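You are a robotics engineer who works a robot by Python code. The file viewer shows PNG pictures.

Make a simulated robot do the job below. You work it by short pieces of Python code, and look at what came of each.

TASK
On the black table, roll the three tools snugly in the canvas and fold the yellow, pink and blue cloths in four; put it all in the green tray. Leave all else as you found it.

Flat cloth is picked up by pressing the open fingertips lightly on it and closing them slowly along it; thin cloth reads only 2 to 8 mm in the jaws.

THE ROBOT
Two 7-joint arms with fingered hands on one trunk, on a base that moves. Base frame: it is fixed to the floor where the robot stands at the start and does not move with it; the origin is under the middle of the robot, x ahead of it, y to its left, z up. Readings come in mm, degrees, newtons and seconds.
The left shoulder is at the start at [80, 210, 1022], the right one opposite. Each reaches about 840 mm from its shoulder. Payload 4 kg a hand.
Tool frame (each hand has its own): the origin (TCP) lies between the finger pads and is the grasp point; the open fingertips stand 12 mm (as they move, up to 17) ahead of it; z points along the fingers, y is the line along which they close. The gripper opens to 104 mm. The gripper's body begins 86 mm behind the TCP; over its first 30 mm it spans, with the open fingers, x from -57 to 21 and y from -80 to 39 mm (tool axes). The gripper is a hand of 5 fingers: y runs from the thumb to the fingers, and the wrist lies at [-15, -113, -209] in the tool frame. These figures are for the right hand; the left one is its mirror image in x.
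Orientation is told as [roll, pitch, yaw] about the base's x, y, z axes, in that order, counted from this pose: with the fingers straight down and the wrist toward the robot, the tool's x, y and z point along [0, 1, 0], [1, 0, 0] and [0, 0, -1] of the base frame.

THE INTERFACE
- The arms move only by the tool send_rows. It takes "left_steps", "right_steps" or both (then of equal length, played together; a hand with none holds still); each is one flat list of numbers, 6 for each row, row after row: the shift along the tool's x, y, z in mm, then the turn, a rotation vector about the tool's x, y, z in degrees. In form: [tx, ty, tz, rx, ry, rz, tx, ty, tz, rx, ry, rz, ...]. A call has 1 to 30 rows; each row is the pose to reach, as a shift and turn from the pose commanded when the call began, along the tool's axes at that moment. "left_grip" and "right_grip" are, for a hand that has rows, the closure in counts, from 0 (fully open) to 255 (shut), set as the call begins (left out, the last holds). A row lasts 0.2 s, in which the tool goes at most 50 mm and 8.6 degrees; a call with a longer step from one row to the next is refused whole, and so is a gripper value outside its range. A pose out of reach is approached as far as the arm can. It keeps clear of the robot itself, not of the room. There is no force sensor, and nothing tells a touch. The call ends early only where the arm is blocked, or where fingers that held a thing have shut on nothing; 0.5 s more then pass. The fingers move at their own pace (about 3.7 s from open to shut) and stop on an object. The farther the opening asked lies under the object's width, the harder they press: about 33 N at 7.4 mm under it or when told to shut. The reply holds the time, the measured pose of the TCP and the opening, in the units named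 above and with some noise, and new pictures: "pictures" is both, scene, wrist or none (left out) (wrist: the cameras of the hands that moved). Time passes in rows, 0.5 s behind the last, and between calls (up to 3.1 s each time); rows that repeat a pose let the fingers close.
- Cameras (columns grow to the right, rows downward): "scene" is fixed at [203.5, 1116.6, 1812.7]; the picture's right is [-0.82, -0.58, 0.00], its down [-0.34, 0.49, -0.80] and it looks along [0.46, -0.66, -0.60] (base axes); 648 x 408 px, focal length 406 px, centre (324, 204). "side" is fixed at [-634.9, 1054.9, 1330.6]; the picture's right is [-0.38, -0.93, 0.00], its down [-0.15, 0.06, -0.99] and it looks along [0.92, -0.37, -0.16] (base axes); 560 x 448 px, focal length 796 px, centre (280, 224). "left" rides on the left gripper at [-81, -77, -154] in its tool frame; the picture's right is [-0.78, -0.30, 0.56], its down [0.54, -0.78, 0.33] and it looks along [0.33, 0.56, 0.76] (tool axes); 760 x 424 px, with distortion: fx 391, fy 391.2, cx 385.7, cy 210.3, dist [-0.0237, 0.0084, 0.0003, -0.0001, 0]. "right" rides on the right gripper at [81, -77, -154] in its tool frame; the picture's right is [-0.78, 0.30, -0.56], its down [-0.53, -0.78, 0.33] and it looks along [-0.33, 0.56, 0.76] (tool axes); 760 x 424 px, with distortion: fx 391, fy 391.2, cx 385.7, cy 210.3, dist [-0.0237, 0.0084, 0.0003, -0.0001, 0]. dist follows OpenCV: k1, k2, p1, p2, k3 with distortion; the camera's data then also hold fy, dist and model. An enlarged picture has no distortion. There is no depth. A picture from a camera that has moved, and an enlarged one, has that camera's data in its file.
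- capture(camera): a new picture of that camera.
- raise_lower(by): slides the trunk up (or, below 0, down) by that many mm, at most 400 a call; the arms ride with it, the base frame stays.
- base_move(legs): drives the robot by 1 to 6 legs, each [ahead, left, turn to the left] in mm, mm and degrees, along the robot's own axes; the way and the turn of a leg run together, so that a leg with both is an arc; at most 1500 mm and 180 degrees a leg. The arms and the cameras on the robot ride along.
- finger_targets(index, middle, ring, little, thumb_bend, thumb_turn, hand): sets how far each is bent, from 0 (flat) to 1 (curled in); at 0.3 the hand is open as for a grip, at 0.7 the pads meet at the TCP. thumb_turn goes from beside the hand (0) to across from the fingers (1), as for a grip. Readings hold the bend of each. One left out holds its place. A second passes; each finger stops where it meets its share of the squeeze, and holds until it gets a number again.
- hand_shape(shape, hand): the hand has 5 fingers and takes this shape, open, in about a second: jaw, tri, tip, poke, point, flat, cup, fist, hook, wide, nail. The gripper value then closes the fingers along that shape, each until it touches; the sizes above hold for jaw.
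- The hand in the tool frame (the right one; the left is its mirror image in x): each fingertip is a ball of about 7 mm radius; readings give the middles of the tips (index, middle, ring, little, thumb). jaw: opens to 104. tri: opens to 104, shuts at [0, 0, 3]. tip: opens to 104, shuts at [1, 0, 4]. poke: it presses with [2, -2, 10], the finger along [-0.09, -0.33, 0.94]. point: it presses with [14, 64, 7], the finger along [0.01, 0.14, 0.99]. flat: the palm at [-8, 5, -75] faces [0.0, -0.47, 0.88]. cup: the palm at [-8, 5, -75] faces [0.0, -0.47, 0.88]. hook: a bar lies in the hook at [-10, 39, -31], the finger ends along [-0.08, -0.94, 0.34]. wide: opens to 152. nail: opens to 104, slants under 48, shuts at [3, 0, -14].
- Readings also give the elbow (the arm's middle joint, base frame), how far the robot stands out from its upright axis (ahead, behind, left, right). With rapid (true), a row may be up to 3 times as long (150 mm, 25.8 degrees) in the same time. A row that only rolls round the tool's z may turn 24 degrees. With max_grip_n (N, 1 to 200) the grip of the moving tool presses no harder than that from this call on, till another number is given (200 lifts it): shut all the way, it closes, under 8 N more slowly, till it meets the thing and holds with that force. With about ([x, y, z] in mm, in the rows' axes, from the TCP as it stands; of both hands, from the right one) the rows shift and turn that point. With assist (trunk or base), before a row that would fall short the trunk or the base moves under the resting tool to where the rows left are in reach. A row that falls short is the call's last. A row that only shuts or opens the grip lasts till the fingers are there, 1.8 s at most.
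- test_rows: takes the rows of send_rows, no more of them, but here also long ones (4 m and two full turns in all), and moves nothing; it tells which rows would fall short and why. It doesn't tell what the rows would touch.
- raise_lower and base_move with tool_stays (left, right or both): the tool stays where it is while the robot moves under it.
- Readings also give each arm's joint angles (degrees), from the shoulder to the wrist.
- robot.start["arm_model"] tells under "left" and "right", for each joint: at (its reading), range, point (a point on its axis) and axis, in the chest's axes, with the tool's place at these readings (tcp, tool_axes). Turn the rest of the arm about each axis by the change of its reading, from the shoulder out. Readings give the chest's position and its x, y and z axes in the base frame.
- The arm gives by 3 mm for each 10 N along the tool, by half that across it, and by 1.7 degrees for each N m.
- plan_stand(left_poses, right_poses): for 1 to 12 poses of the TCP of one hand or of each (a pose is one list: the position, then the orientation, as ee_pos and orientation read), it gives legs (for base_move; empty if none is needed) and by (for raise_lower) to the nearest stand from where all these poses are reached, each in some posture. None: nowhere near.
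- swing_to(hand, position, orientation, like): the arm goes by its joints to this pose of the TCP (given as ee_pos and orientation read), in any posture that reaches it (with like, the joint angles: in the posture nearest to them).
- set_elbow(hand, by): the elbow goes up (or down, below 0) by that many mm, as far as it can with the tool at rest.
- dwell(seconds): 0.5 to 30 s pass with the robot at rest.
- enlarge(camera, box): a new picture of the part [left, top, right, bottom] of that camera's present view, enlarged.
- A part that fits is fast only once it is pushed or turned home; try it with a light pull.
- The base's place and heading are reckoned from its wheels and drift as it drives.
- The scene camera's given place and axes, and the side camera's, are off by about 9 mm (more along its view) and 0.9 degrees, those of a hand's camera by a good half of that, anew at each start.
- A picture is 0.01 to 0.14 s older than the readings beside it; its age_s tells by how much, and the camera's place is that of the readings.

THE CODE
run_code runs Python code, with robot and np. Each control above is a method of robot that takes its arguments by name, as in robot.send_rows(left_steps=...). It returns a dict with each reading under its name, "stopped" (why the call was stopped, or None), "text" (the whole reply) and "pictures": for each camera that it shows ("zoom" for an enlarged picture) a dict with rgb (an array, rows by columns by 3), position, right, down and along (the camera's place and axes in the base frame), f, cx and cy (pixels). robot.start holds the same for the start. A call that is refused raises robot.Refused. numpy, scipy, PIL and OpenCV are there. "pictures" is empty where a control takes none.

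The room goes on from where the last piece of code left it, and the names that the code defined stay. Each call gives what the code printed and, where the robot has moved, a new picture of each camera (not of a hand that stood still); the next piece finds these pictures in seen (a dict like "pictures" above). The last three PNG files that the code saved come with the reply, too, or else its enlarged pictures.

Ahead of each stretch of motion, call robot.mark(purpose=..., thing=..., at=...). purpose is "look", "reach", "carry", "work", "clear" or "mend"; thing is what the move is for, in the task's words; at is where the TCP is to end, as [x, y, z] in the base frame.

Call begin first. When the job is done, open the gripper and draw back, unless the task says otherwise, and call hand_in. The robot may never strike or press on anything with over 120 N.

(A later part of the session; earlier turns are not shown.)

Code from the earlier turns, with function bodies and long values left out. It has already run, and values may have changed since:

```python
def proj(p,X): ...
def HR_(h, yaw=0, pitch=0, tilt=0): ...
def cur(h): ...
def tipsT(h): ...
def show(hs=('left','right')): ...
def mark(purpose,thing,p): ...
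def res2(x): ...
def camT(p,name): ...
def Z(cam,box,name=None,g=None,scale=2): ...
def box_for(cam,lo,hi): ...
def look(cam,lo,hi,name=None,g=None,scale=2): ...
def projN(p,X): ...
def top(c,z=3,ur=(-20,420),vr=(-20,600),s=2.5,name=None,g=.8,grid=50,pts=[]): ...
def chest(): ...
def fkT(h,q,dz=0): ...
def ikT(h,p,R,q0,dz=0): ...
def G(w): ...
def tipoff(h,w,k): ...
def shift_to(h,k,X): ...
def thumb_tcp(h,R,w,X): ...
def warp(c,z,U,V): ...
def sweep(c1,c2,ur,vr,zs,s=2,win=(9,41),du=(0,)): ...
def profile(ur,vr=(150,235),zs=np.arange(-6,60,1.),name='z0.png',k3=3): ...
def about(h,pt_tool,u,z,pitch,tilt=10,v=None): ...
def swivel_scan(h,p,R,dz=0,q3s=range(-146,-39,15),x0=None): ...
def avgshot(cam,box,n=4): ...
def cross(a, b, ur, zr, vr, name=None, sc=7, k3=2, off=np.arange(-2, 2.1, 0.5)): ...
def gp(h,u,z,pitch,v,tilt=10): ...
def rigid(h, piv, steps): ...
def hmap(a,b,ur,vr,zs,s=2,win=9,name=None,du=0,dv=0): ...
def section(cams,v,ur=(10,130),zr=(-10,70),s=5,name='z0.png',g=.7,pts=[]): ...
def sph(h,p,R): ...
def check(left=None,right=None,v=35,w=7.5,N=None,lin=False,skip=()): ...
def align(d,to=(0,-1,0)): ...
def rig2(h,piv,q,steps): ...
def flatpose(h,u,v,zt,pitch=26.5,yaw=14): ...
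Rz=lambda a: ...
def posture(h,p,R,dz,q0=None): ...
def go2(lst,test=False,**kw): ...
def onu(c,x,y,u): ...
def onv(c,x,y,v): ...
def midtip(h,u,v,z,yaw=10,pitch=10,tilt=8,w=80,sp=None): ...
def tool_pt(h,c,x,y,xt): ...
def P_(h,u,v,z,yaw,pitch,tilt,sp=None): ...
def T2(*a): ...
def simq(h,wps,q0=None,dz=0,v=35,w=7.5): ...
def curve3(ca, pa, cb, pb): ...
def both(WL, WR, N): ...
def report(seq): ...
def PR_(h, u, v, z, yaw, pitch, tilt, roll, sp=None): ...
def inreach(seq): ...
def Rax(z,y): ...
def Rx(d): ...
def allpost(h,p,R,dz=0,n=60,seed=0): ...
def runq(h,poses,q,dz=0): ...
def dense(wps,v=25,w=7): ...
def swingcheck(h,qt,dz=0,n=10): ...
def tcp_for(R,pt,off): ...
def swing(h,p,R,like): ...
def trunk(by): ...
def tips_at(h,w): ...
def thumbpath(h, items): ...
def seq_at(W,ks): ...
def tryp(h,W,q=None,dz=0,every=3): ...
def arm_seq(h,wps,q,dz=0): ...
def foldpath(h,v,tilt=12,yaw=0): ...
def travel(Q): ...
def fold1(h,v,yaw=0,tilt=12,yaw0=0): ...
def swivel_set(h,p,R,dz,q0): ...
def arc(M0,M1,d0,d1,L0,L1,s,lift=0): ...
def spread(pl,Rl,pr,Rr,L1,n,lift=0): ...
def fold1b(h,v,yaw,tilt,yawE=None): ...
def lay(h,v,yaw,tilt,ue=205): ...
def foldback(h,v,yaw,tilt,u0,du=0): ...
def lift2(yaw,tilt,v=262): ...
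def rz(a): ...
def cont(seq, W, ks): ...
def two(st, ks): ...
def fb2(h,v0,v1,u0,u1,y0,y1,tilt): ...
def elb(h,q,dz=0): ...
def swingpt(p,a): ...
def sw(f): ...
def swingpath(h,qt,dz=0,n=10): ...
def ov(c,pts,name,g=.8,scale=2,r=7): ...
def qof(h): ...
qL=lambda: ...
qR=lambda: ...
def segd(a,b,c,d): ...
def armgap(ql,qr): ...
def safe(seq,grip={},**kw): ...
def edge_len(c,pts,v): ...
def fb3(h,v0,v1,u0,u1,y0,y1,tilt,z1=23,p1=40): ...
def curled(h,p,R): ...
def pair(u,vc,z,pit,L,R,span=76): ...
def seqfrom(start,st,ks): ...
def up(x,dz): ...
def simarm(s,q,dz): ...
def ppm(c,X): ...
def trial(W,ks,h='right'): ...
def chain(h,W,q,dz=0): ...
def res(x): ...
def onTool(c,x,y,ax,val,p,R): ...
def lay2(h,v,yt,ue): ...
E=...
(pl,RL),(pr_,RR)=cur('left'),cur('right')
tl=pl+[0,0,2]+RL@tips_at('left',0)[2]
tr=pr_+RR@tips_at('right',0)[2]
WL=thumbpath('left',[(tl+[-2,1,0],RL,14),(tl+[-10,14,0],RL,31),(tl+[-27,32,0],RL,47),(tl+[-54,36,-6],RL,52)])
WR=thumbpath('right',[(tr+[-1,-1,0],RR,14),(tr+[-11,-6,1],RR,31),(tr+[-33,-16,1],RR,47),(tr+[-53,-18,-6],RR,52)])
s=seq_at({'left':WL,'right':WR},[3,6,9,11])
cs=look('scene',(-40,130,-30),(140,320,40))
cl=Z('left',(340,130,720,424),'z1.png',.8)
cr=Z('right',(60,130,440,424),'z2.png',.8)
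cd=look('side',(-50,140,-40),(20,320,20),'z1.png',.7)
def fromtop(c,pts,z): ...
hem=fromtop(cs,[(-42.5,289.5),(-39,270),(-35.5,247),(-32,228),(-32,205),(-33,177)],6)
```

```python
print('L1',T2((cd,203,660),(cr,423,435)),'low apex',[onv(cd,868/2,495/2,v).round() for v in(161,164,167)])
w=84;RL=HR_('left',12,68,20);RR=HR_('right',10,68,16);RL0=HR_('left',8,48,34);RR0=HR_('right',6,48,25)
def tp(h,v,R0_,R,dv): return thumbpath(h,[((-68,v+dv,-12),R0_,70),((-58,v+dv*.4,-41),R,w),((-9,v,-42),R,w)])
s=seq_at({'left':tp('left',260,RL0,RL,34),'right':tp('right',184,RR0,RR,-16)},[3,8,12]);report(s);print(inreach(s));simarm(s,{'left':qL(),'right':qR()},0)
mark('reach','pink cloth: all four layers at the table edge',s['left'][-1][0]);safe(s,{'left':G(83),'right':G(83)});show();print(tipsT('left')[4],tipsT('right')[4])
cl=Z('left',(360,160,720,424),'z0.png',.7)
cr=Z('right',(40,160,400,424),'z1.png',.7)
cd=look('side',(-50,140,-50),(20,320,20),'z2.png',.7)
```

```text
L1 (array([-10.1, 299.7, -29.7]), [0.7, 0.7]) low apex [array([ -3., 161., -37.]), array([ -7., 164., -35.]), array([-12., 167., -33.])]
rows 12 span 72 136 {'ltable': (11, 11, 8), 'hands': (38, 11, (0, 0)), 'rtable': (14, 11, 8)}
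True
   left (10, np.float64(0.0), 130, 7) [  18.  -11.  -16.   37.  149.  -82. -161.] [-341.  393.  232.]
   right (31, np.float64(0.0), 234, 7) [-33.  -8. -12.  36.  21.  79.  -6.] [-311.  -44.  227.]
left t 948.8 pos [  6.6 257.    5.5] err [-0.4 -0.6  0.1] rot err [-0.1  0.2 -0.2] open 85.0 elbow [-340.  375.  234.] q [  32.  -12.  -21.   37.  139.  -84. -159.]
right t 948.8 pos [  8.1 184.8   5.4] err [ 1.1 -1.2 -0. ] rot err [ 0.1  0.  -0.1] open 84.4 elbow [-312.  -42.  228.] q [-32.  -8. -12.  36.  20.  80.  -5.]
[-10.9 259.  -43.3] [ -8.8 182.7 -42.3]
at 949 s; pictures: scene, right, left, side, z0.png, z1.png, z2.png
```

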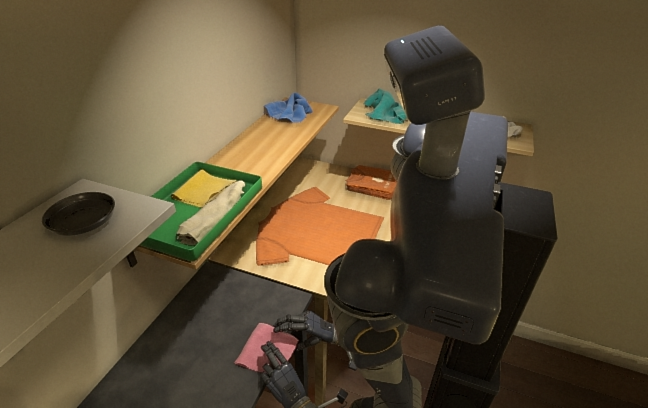

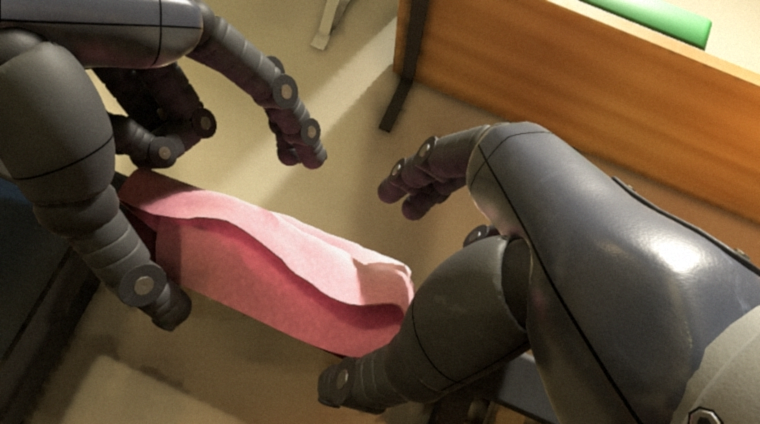

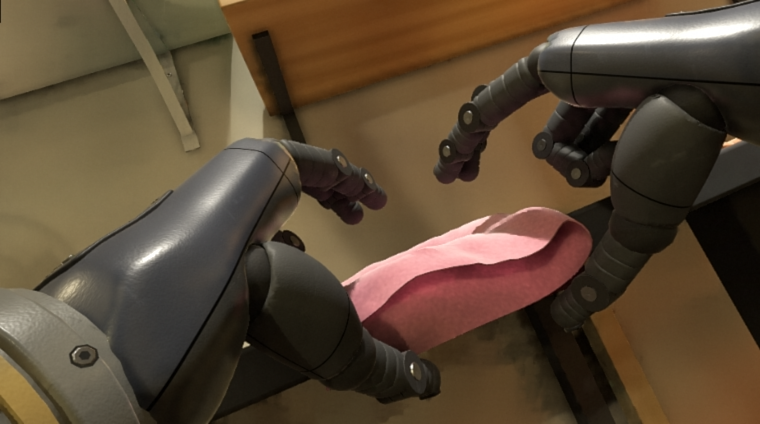

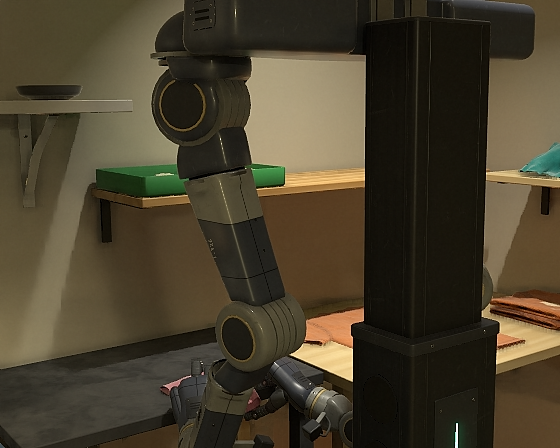

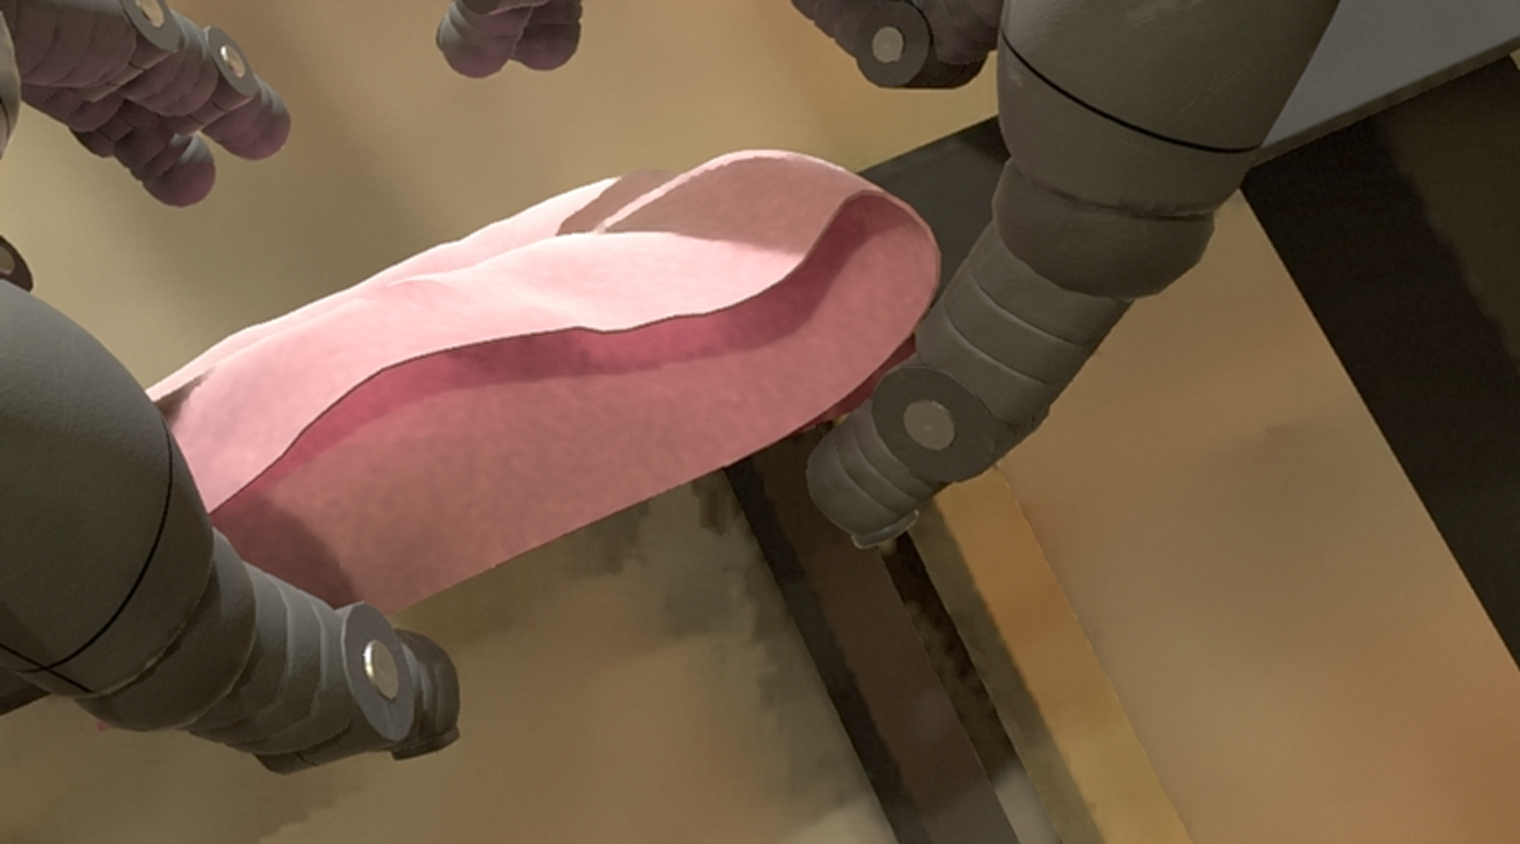

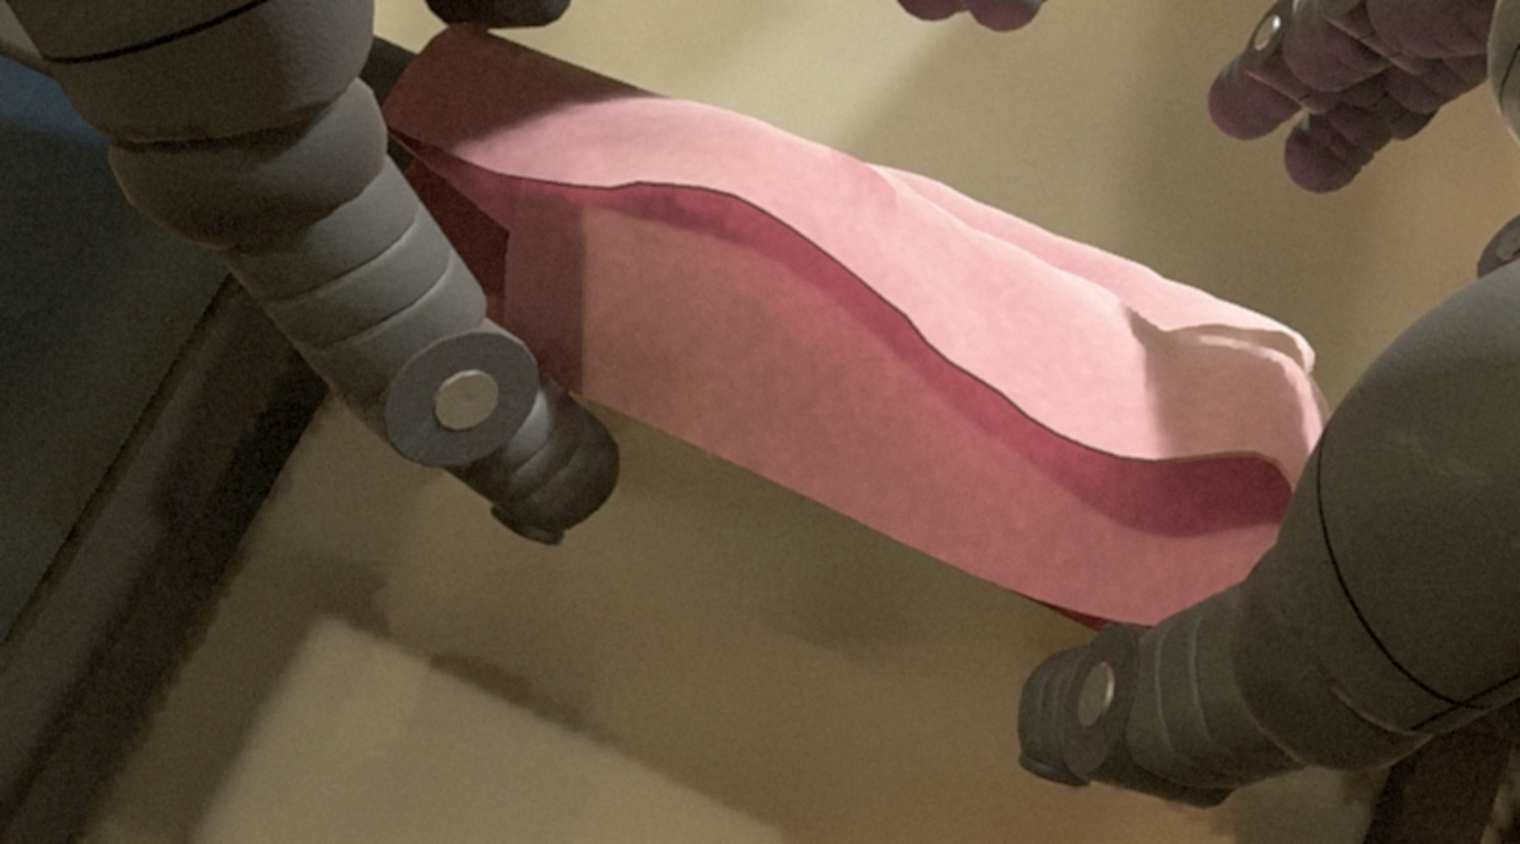

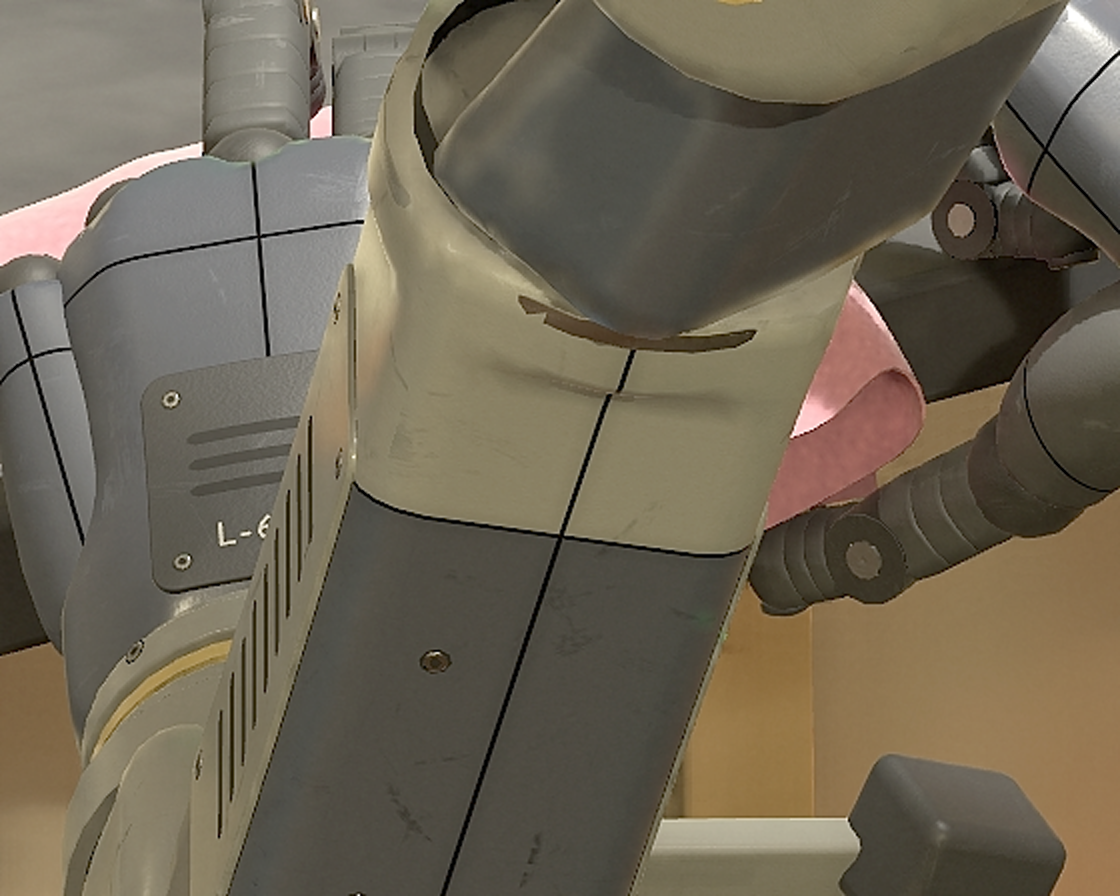

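```python
W={'left':thumbpath('left',[((-4,260,-41),RL,85),((-6,260,-36.5),RL,85),((-12.5,260,-32),RL,85),((-17.5,260,-25.5),RL,85),((-19.5,260,-18),RL,85)]),
   'right':thumbpath('right',[((-4,184,-42),RR,85),((-7,184,-38),RR,85),((-14,184,-33.5),RR,85),((-19.5,184,-26.5),RR,85),((-22,184,-19),RR,85)])}
s=seq_at(W,[2,3,5,7,9]);report(s);safe(s);print(tipsT('left')[4],tipsT('right')[4])
cl=Z('left',(360,160,720,424),'z0.png',.7)
cr=Z('right',(40,160,400,424),'z1.png',.7)
cs=look('scene',(-50,140,-30),(40,320,20),'z2.png',.7)
```

```text
rows 9 span 72 72 {'hands': (37, 1, (0, 0)), 'ltable': (10, 0, 8), 'rtable': (12, 0, 8)}
[-21.1 258.3 -18.7] [-22.1 182.6 -18.7]
at 951 s; pictures: scene, right, left, side, z0.png, z1.png, z2.png
```

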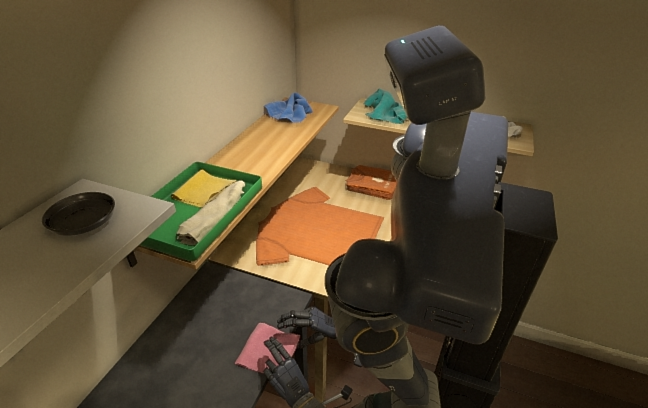

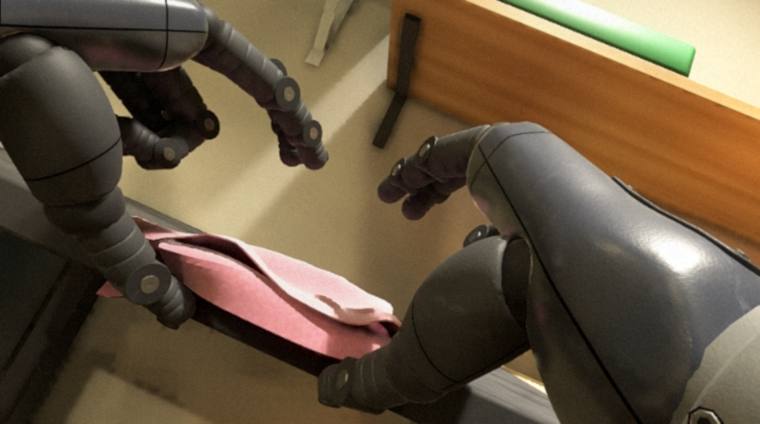

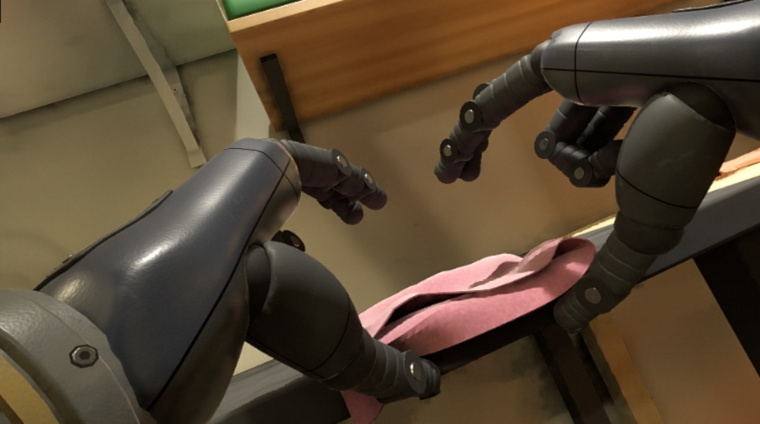

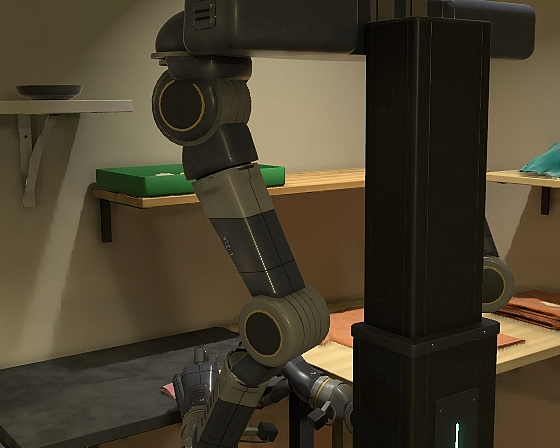

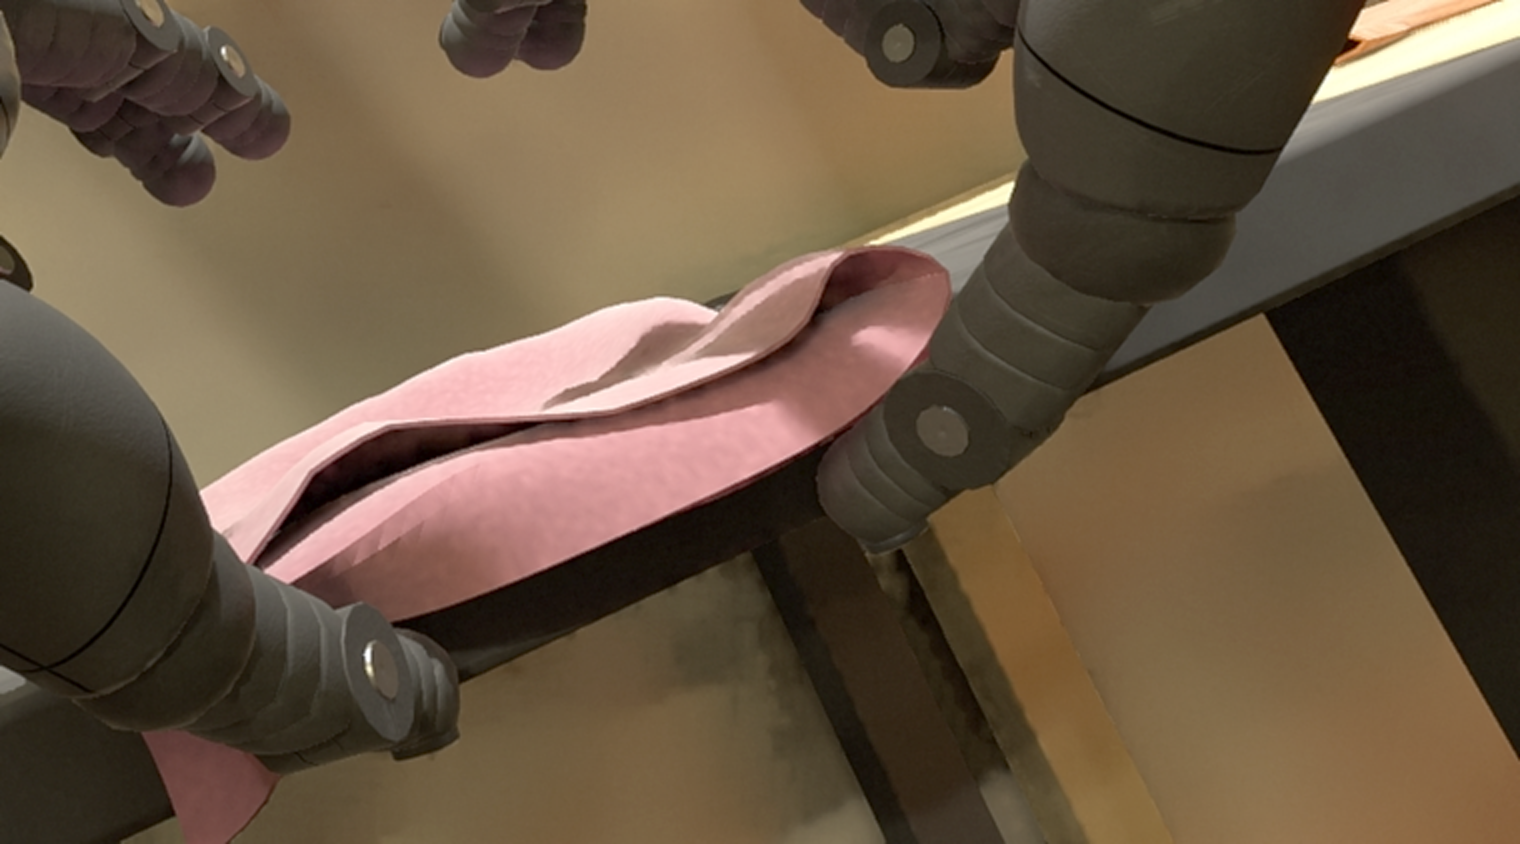

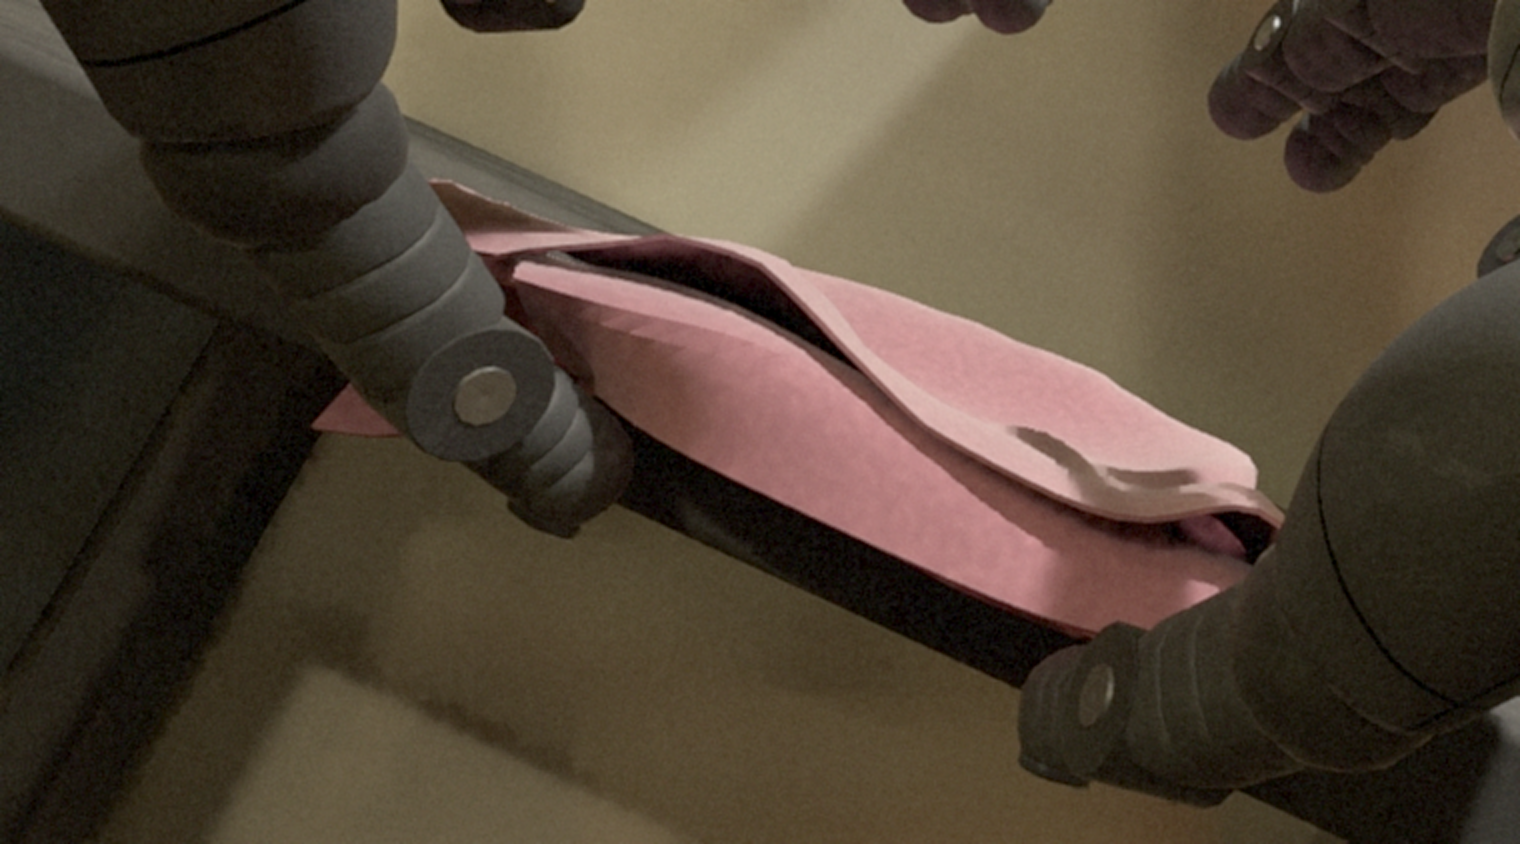

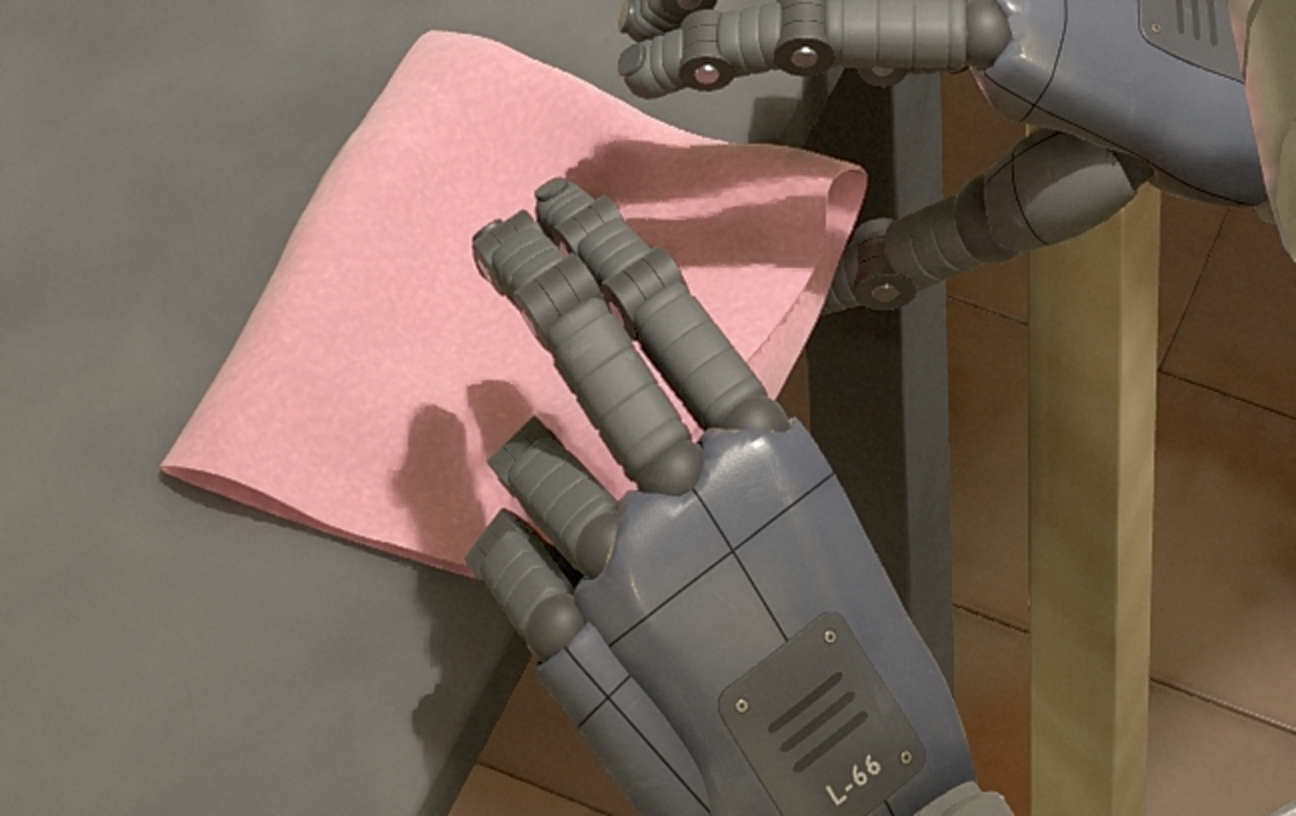

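```python
W={'left':thumbpath('left',[((-18,260,-11),RL,68),((-15,260,-5),RL,52),((-12,260,-2),RL,44)]),
   'right':thumbpath('right',[((-21,184,-12),RR,68),((-17.5,184,-6),RR,52),((-14,184,-2.5),RR,44)])}
s=seq_at(W,[3,6,8]);safe(s,{'left':G(44),'right':G(44)});show();print(tipsT('left')[4],tipsT('right')[4])
cl=Z('left',(360,160,720,424),'z0.png',.7)
cr=Z('right',(40,160,400,424),'z1.png',.7)
cs=look('scene',(-50,140,-30),(40,320,20),'z2.png',.7)
```

```text
left t 953.2 pos [ -3.  258.   27.3] err [ 0.3 -1.2  0.4] rot err [-0.1  0.2 -0.2] open 44.2 elbow [-367.  360.  244.] q [  30.  -18.  -15.   48.  135.  -82. -154.]
right t 953.2 pos [ -4.6 183.8  26.2] err [ 0.8 -0.8 -0.2] rot err [ 0.1  0.1 -0.1] open 44.8 elbow [-337.  -58.  236.] q [-32. -14. -12.  46.  20.  76.  -7.]
[-13.  259.2  -1.5] [-13.2 183.4  -3.1]
at 953 s; pictures: scene, right, left, side, z0.png, z1.png, z2.png
```

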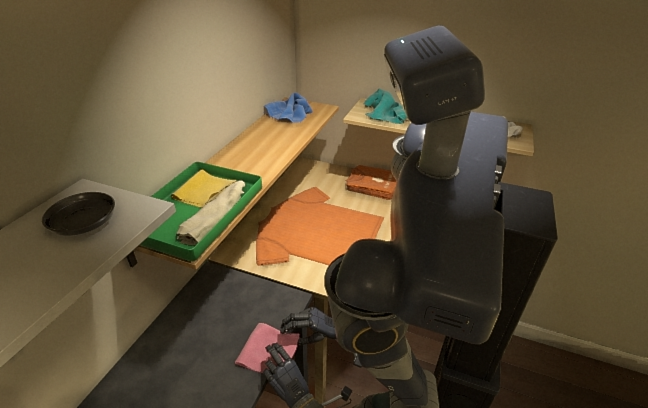

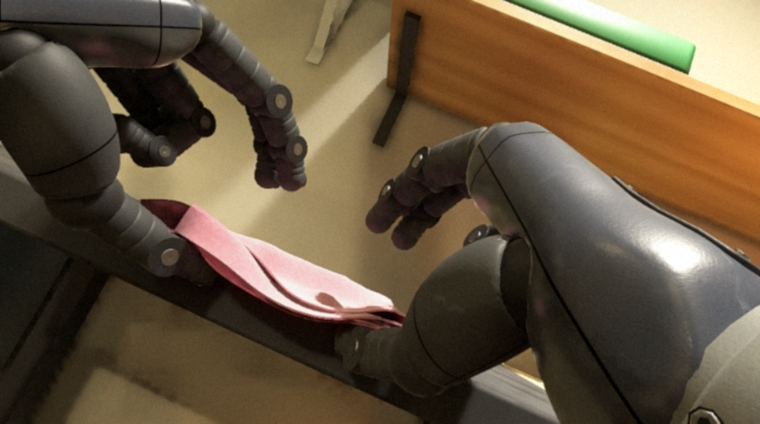

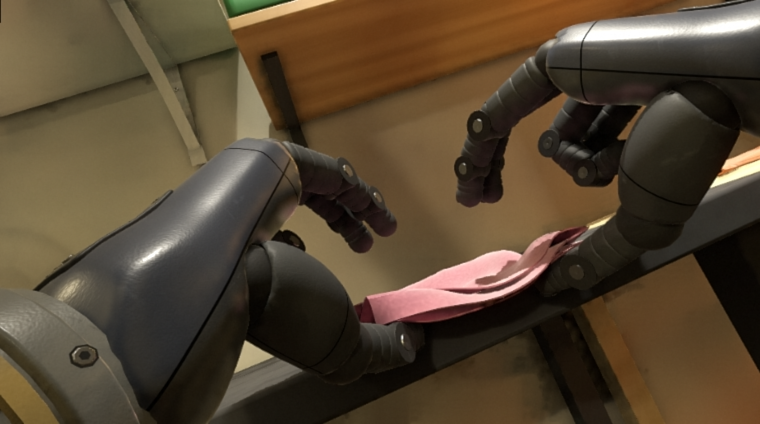

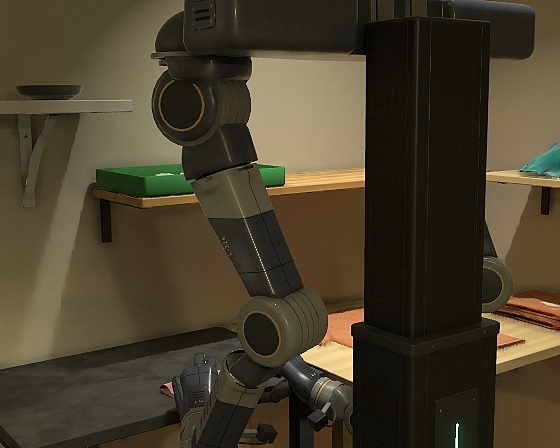

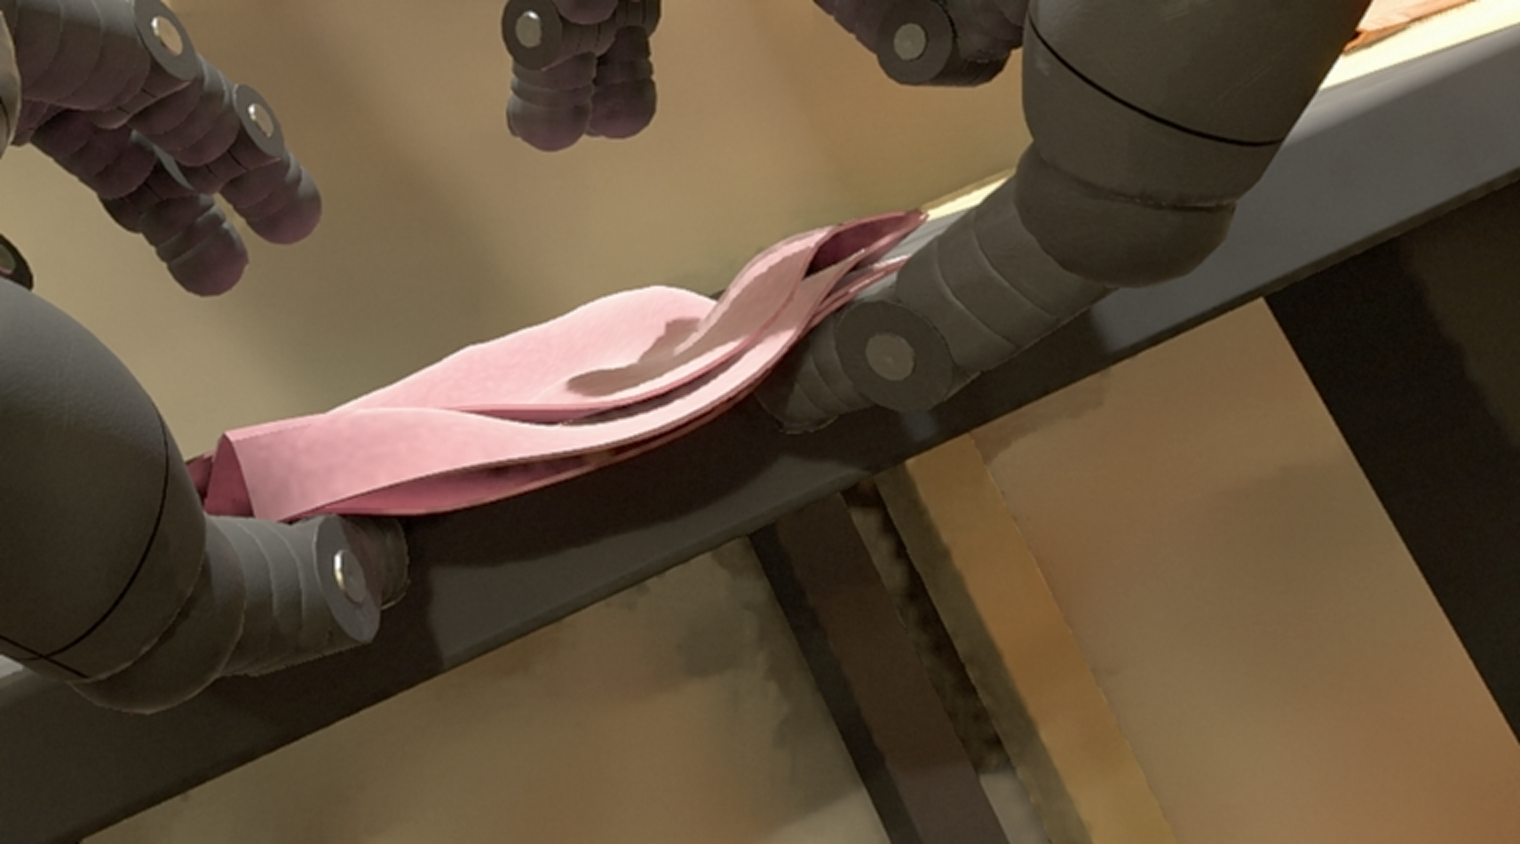

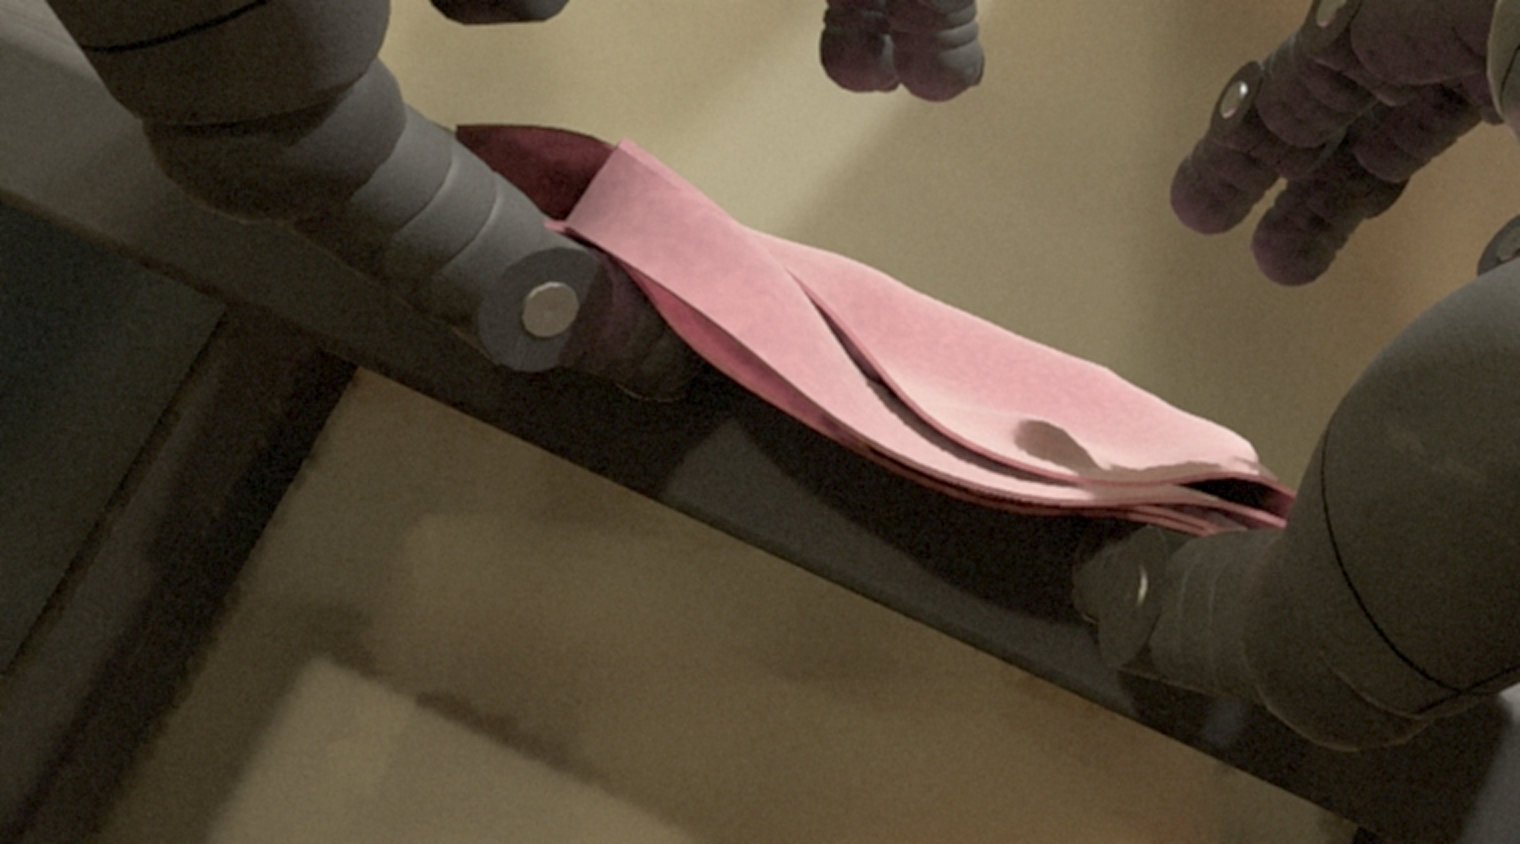

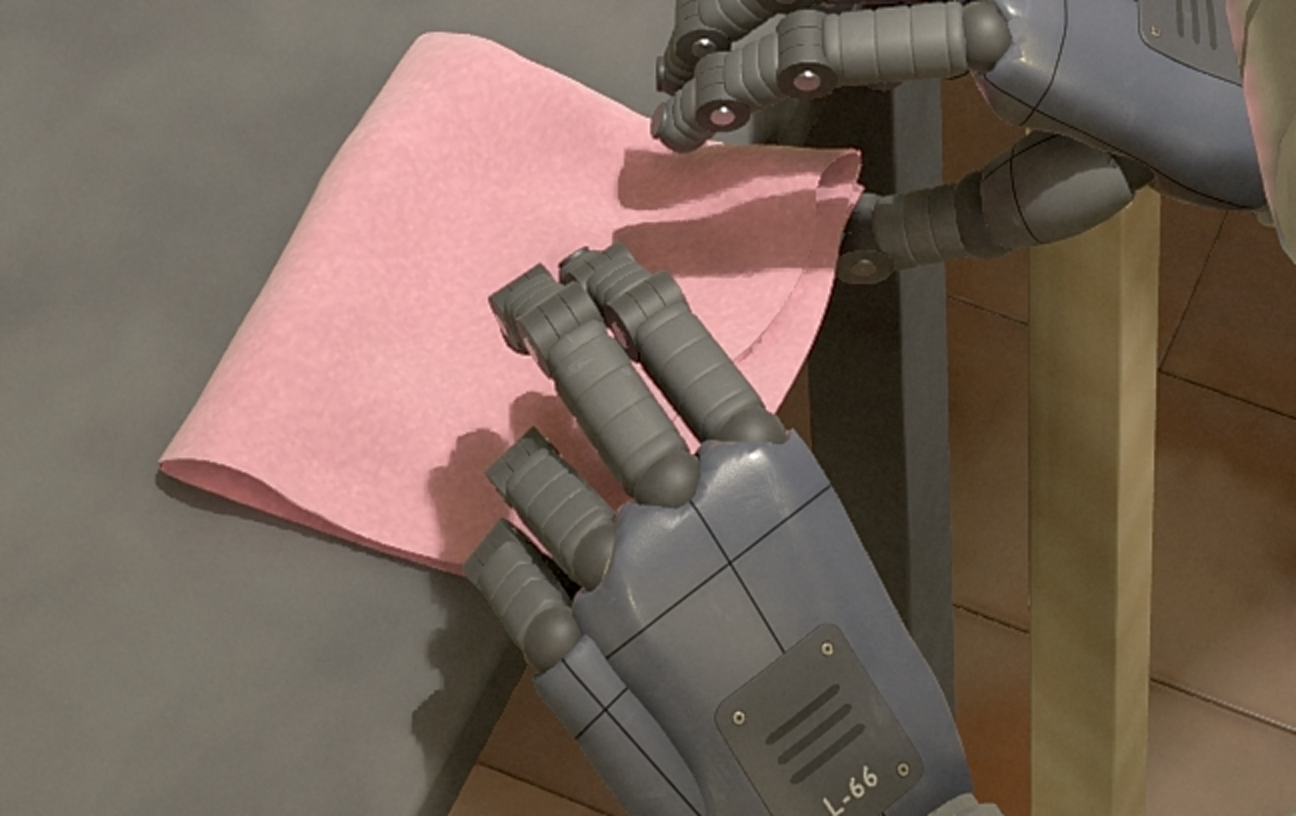

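```python
W={'left':thumbpath('left',[((-11,260,0.5),RL,28),((-10,260,2.5),RL,12),((-9.5,260,4.5),RL,0)]),
   'right':thumbpath('right',[((-13,184,0),RR,28),((-12,184,2),RR,12),((-11.5,184,4),RR,0)])}
s=seq_at(W,[3,6,8])
for h in s: s[h]+=[s[h][-1]]
safe(s,{'left':255,'right':255},max_grip_n=20);show();print(tipsT('left')[[0,1,4]].round(),tipsT('right')[[0,1,4]].round())
cl=Z('left',(340,160,660,400),'z0.png',.7)
cr=Z('right',(100,160,420,400),'z1.png',.7)
cs=look('scene',(-50,140,-30),(100,320,20),'z2.png',.7)
```

```text
left t 955.4 pos [ -8.7 259.7  13.8] err [ 0.2 -1.2  0.8] rot err [-0.1  0.2 -0.1] open 0.0 elbow [-357.  365.  240.] q [  31.  -16.  -15.   42.  135.  -84. -156.]
right t 955.4 pos [-10.7 182.4  12.7] err [ 0.3 -0.8  0.2] rot err [ 0.1  0.  -0.1] open 0.0 elbow [-328.  -53.  233.] q [-31. -12. -14.  41.  21.  79.  -7.]
[[ -9. 249.  17.]
 [  2. 263.  15.]
 [ -9. 258.   2.]] [[-11. 193.  16.]
 [ -0. 179.  15.]
 [-11. 183.  -0.]]
at 956 s; pictures: scene, right, left, side, z0.png, z1.png, z2.png
```

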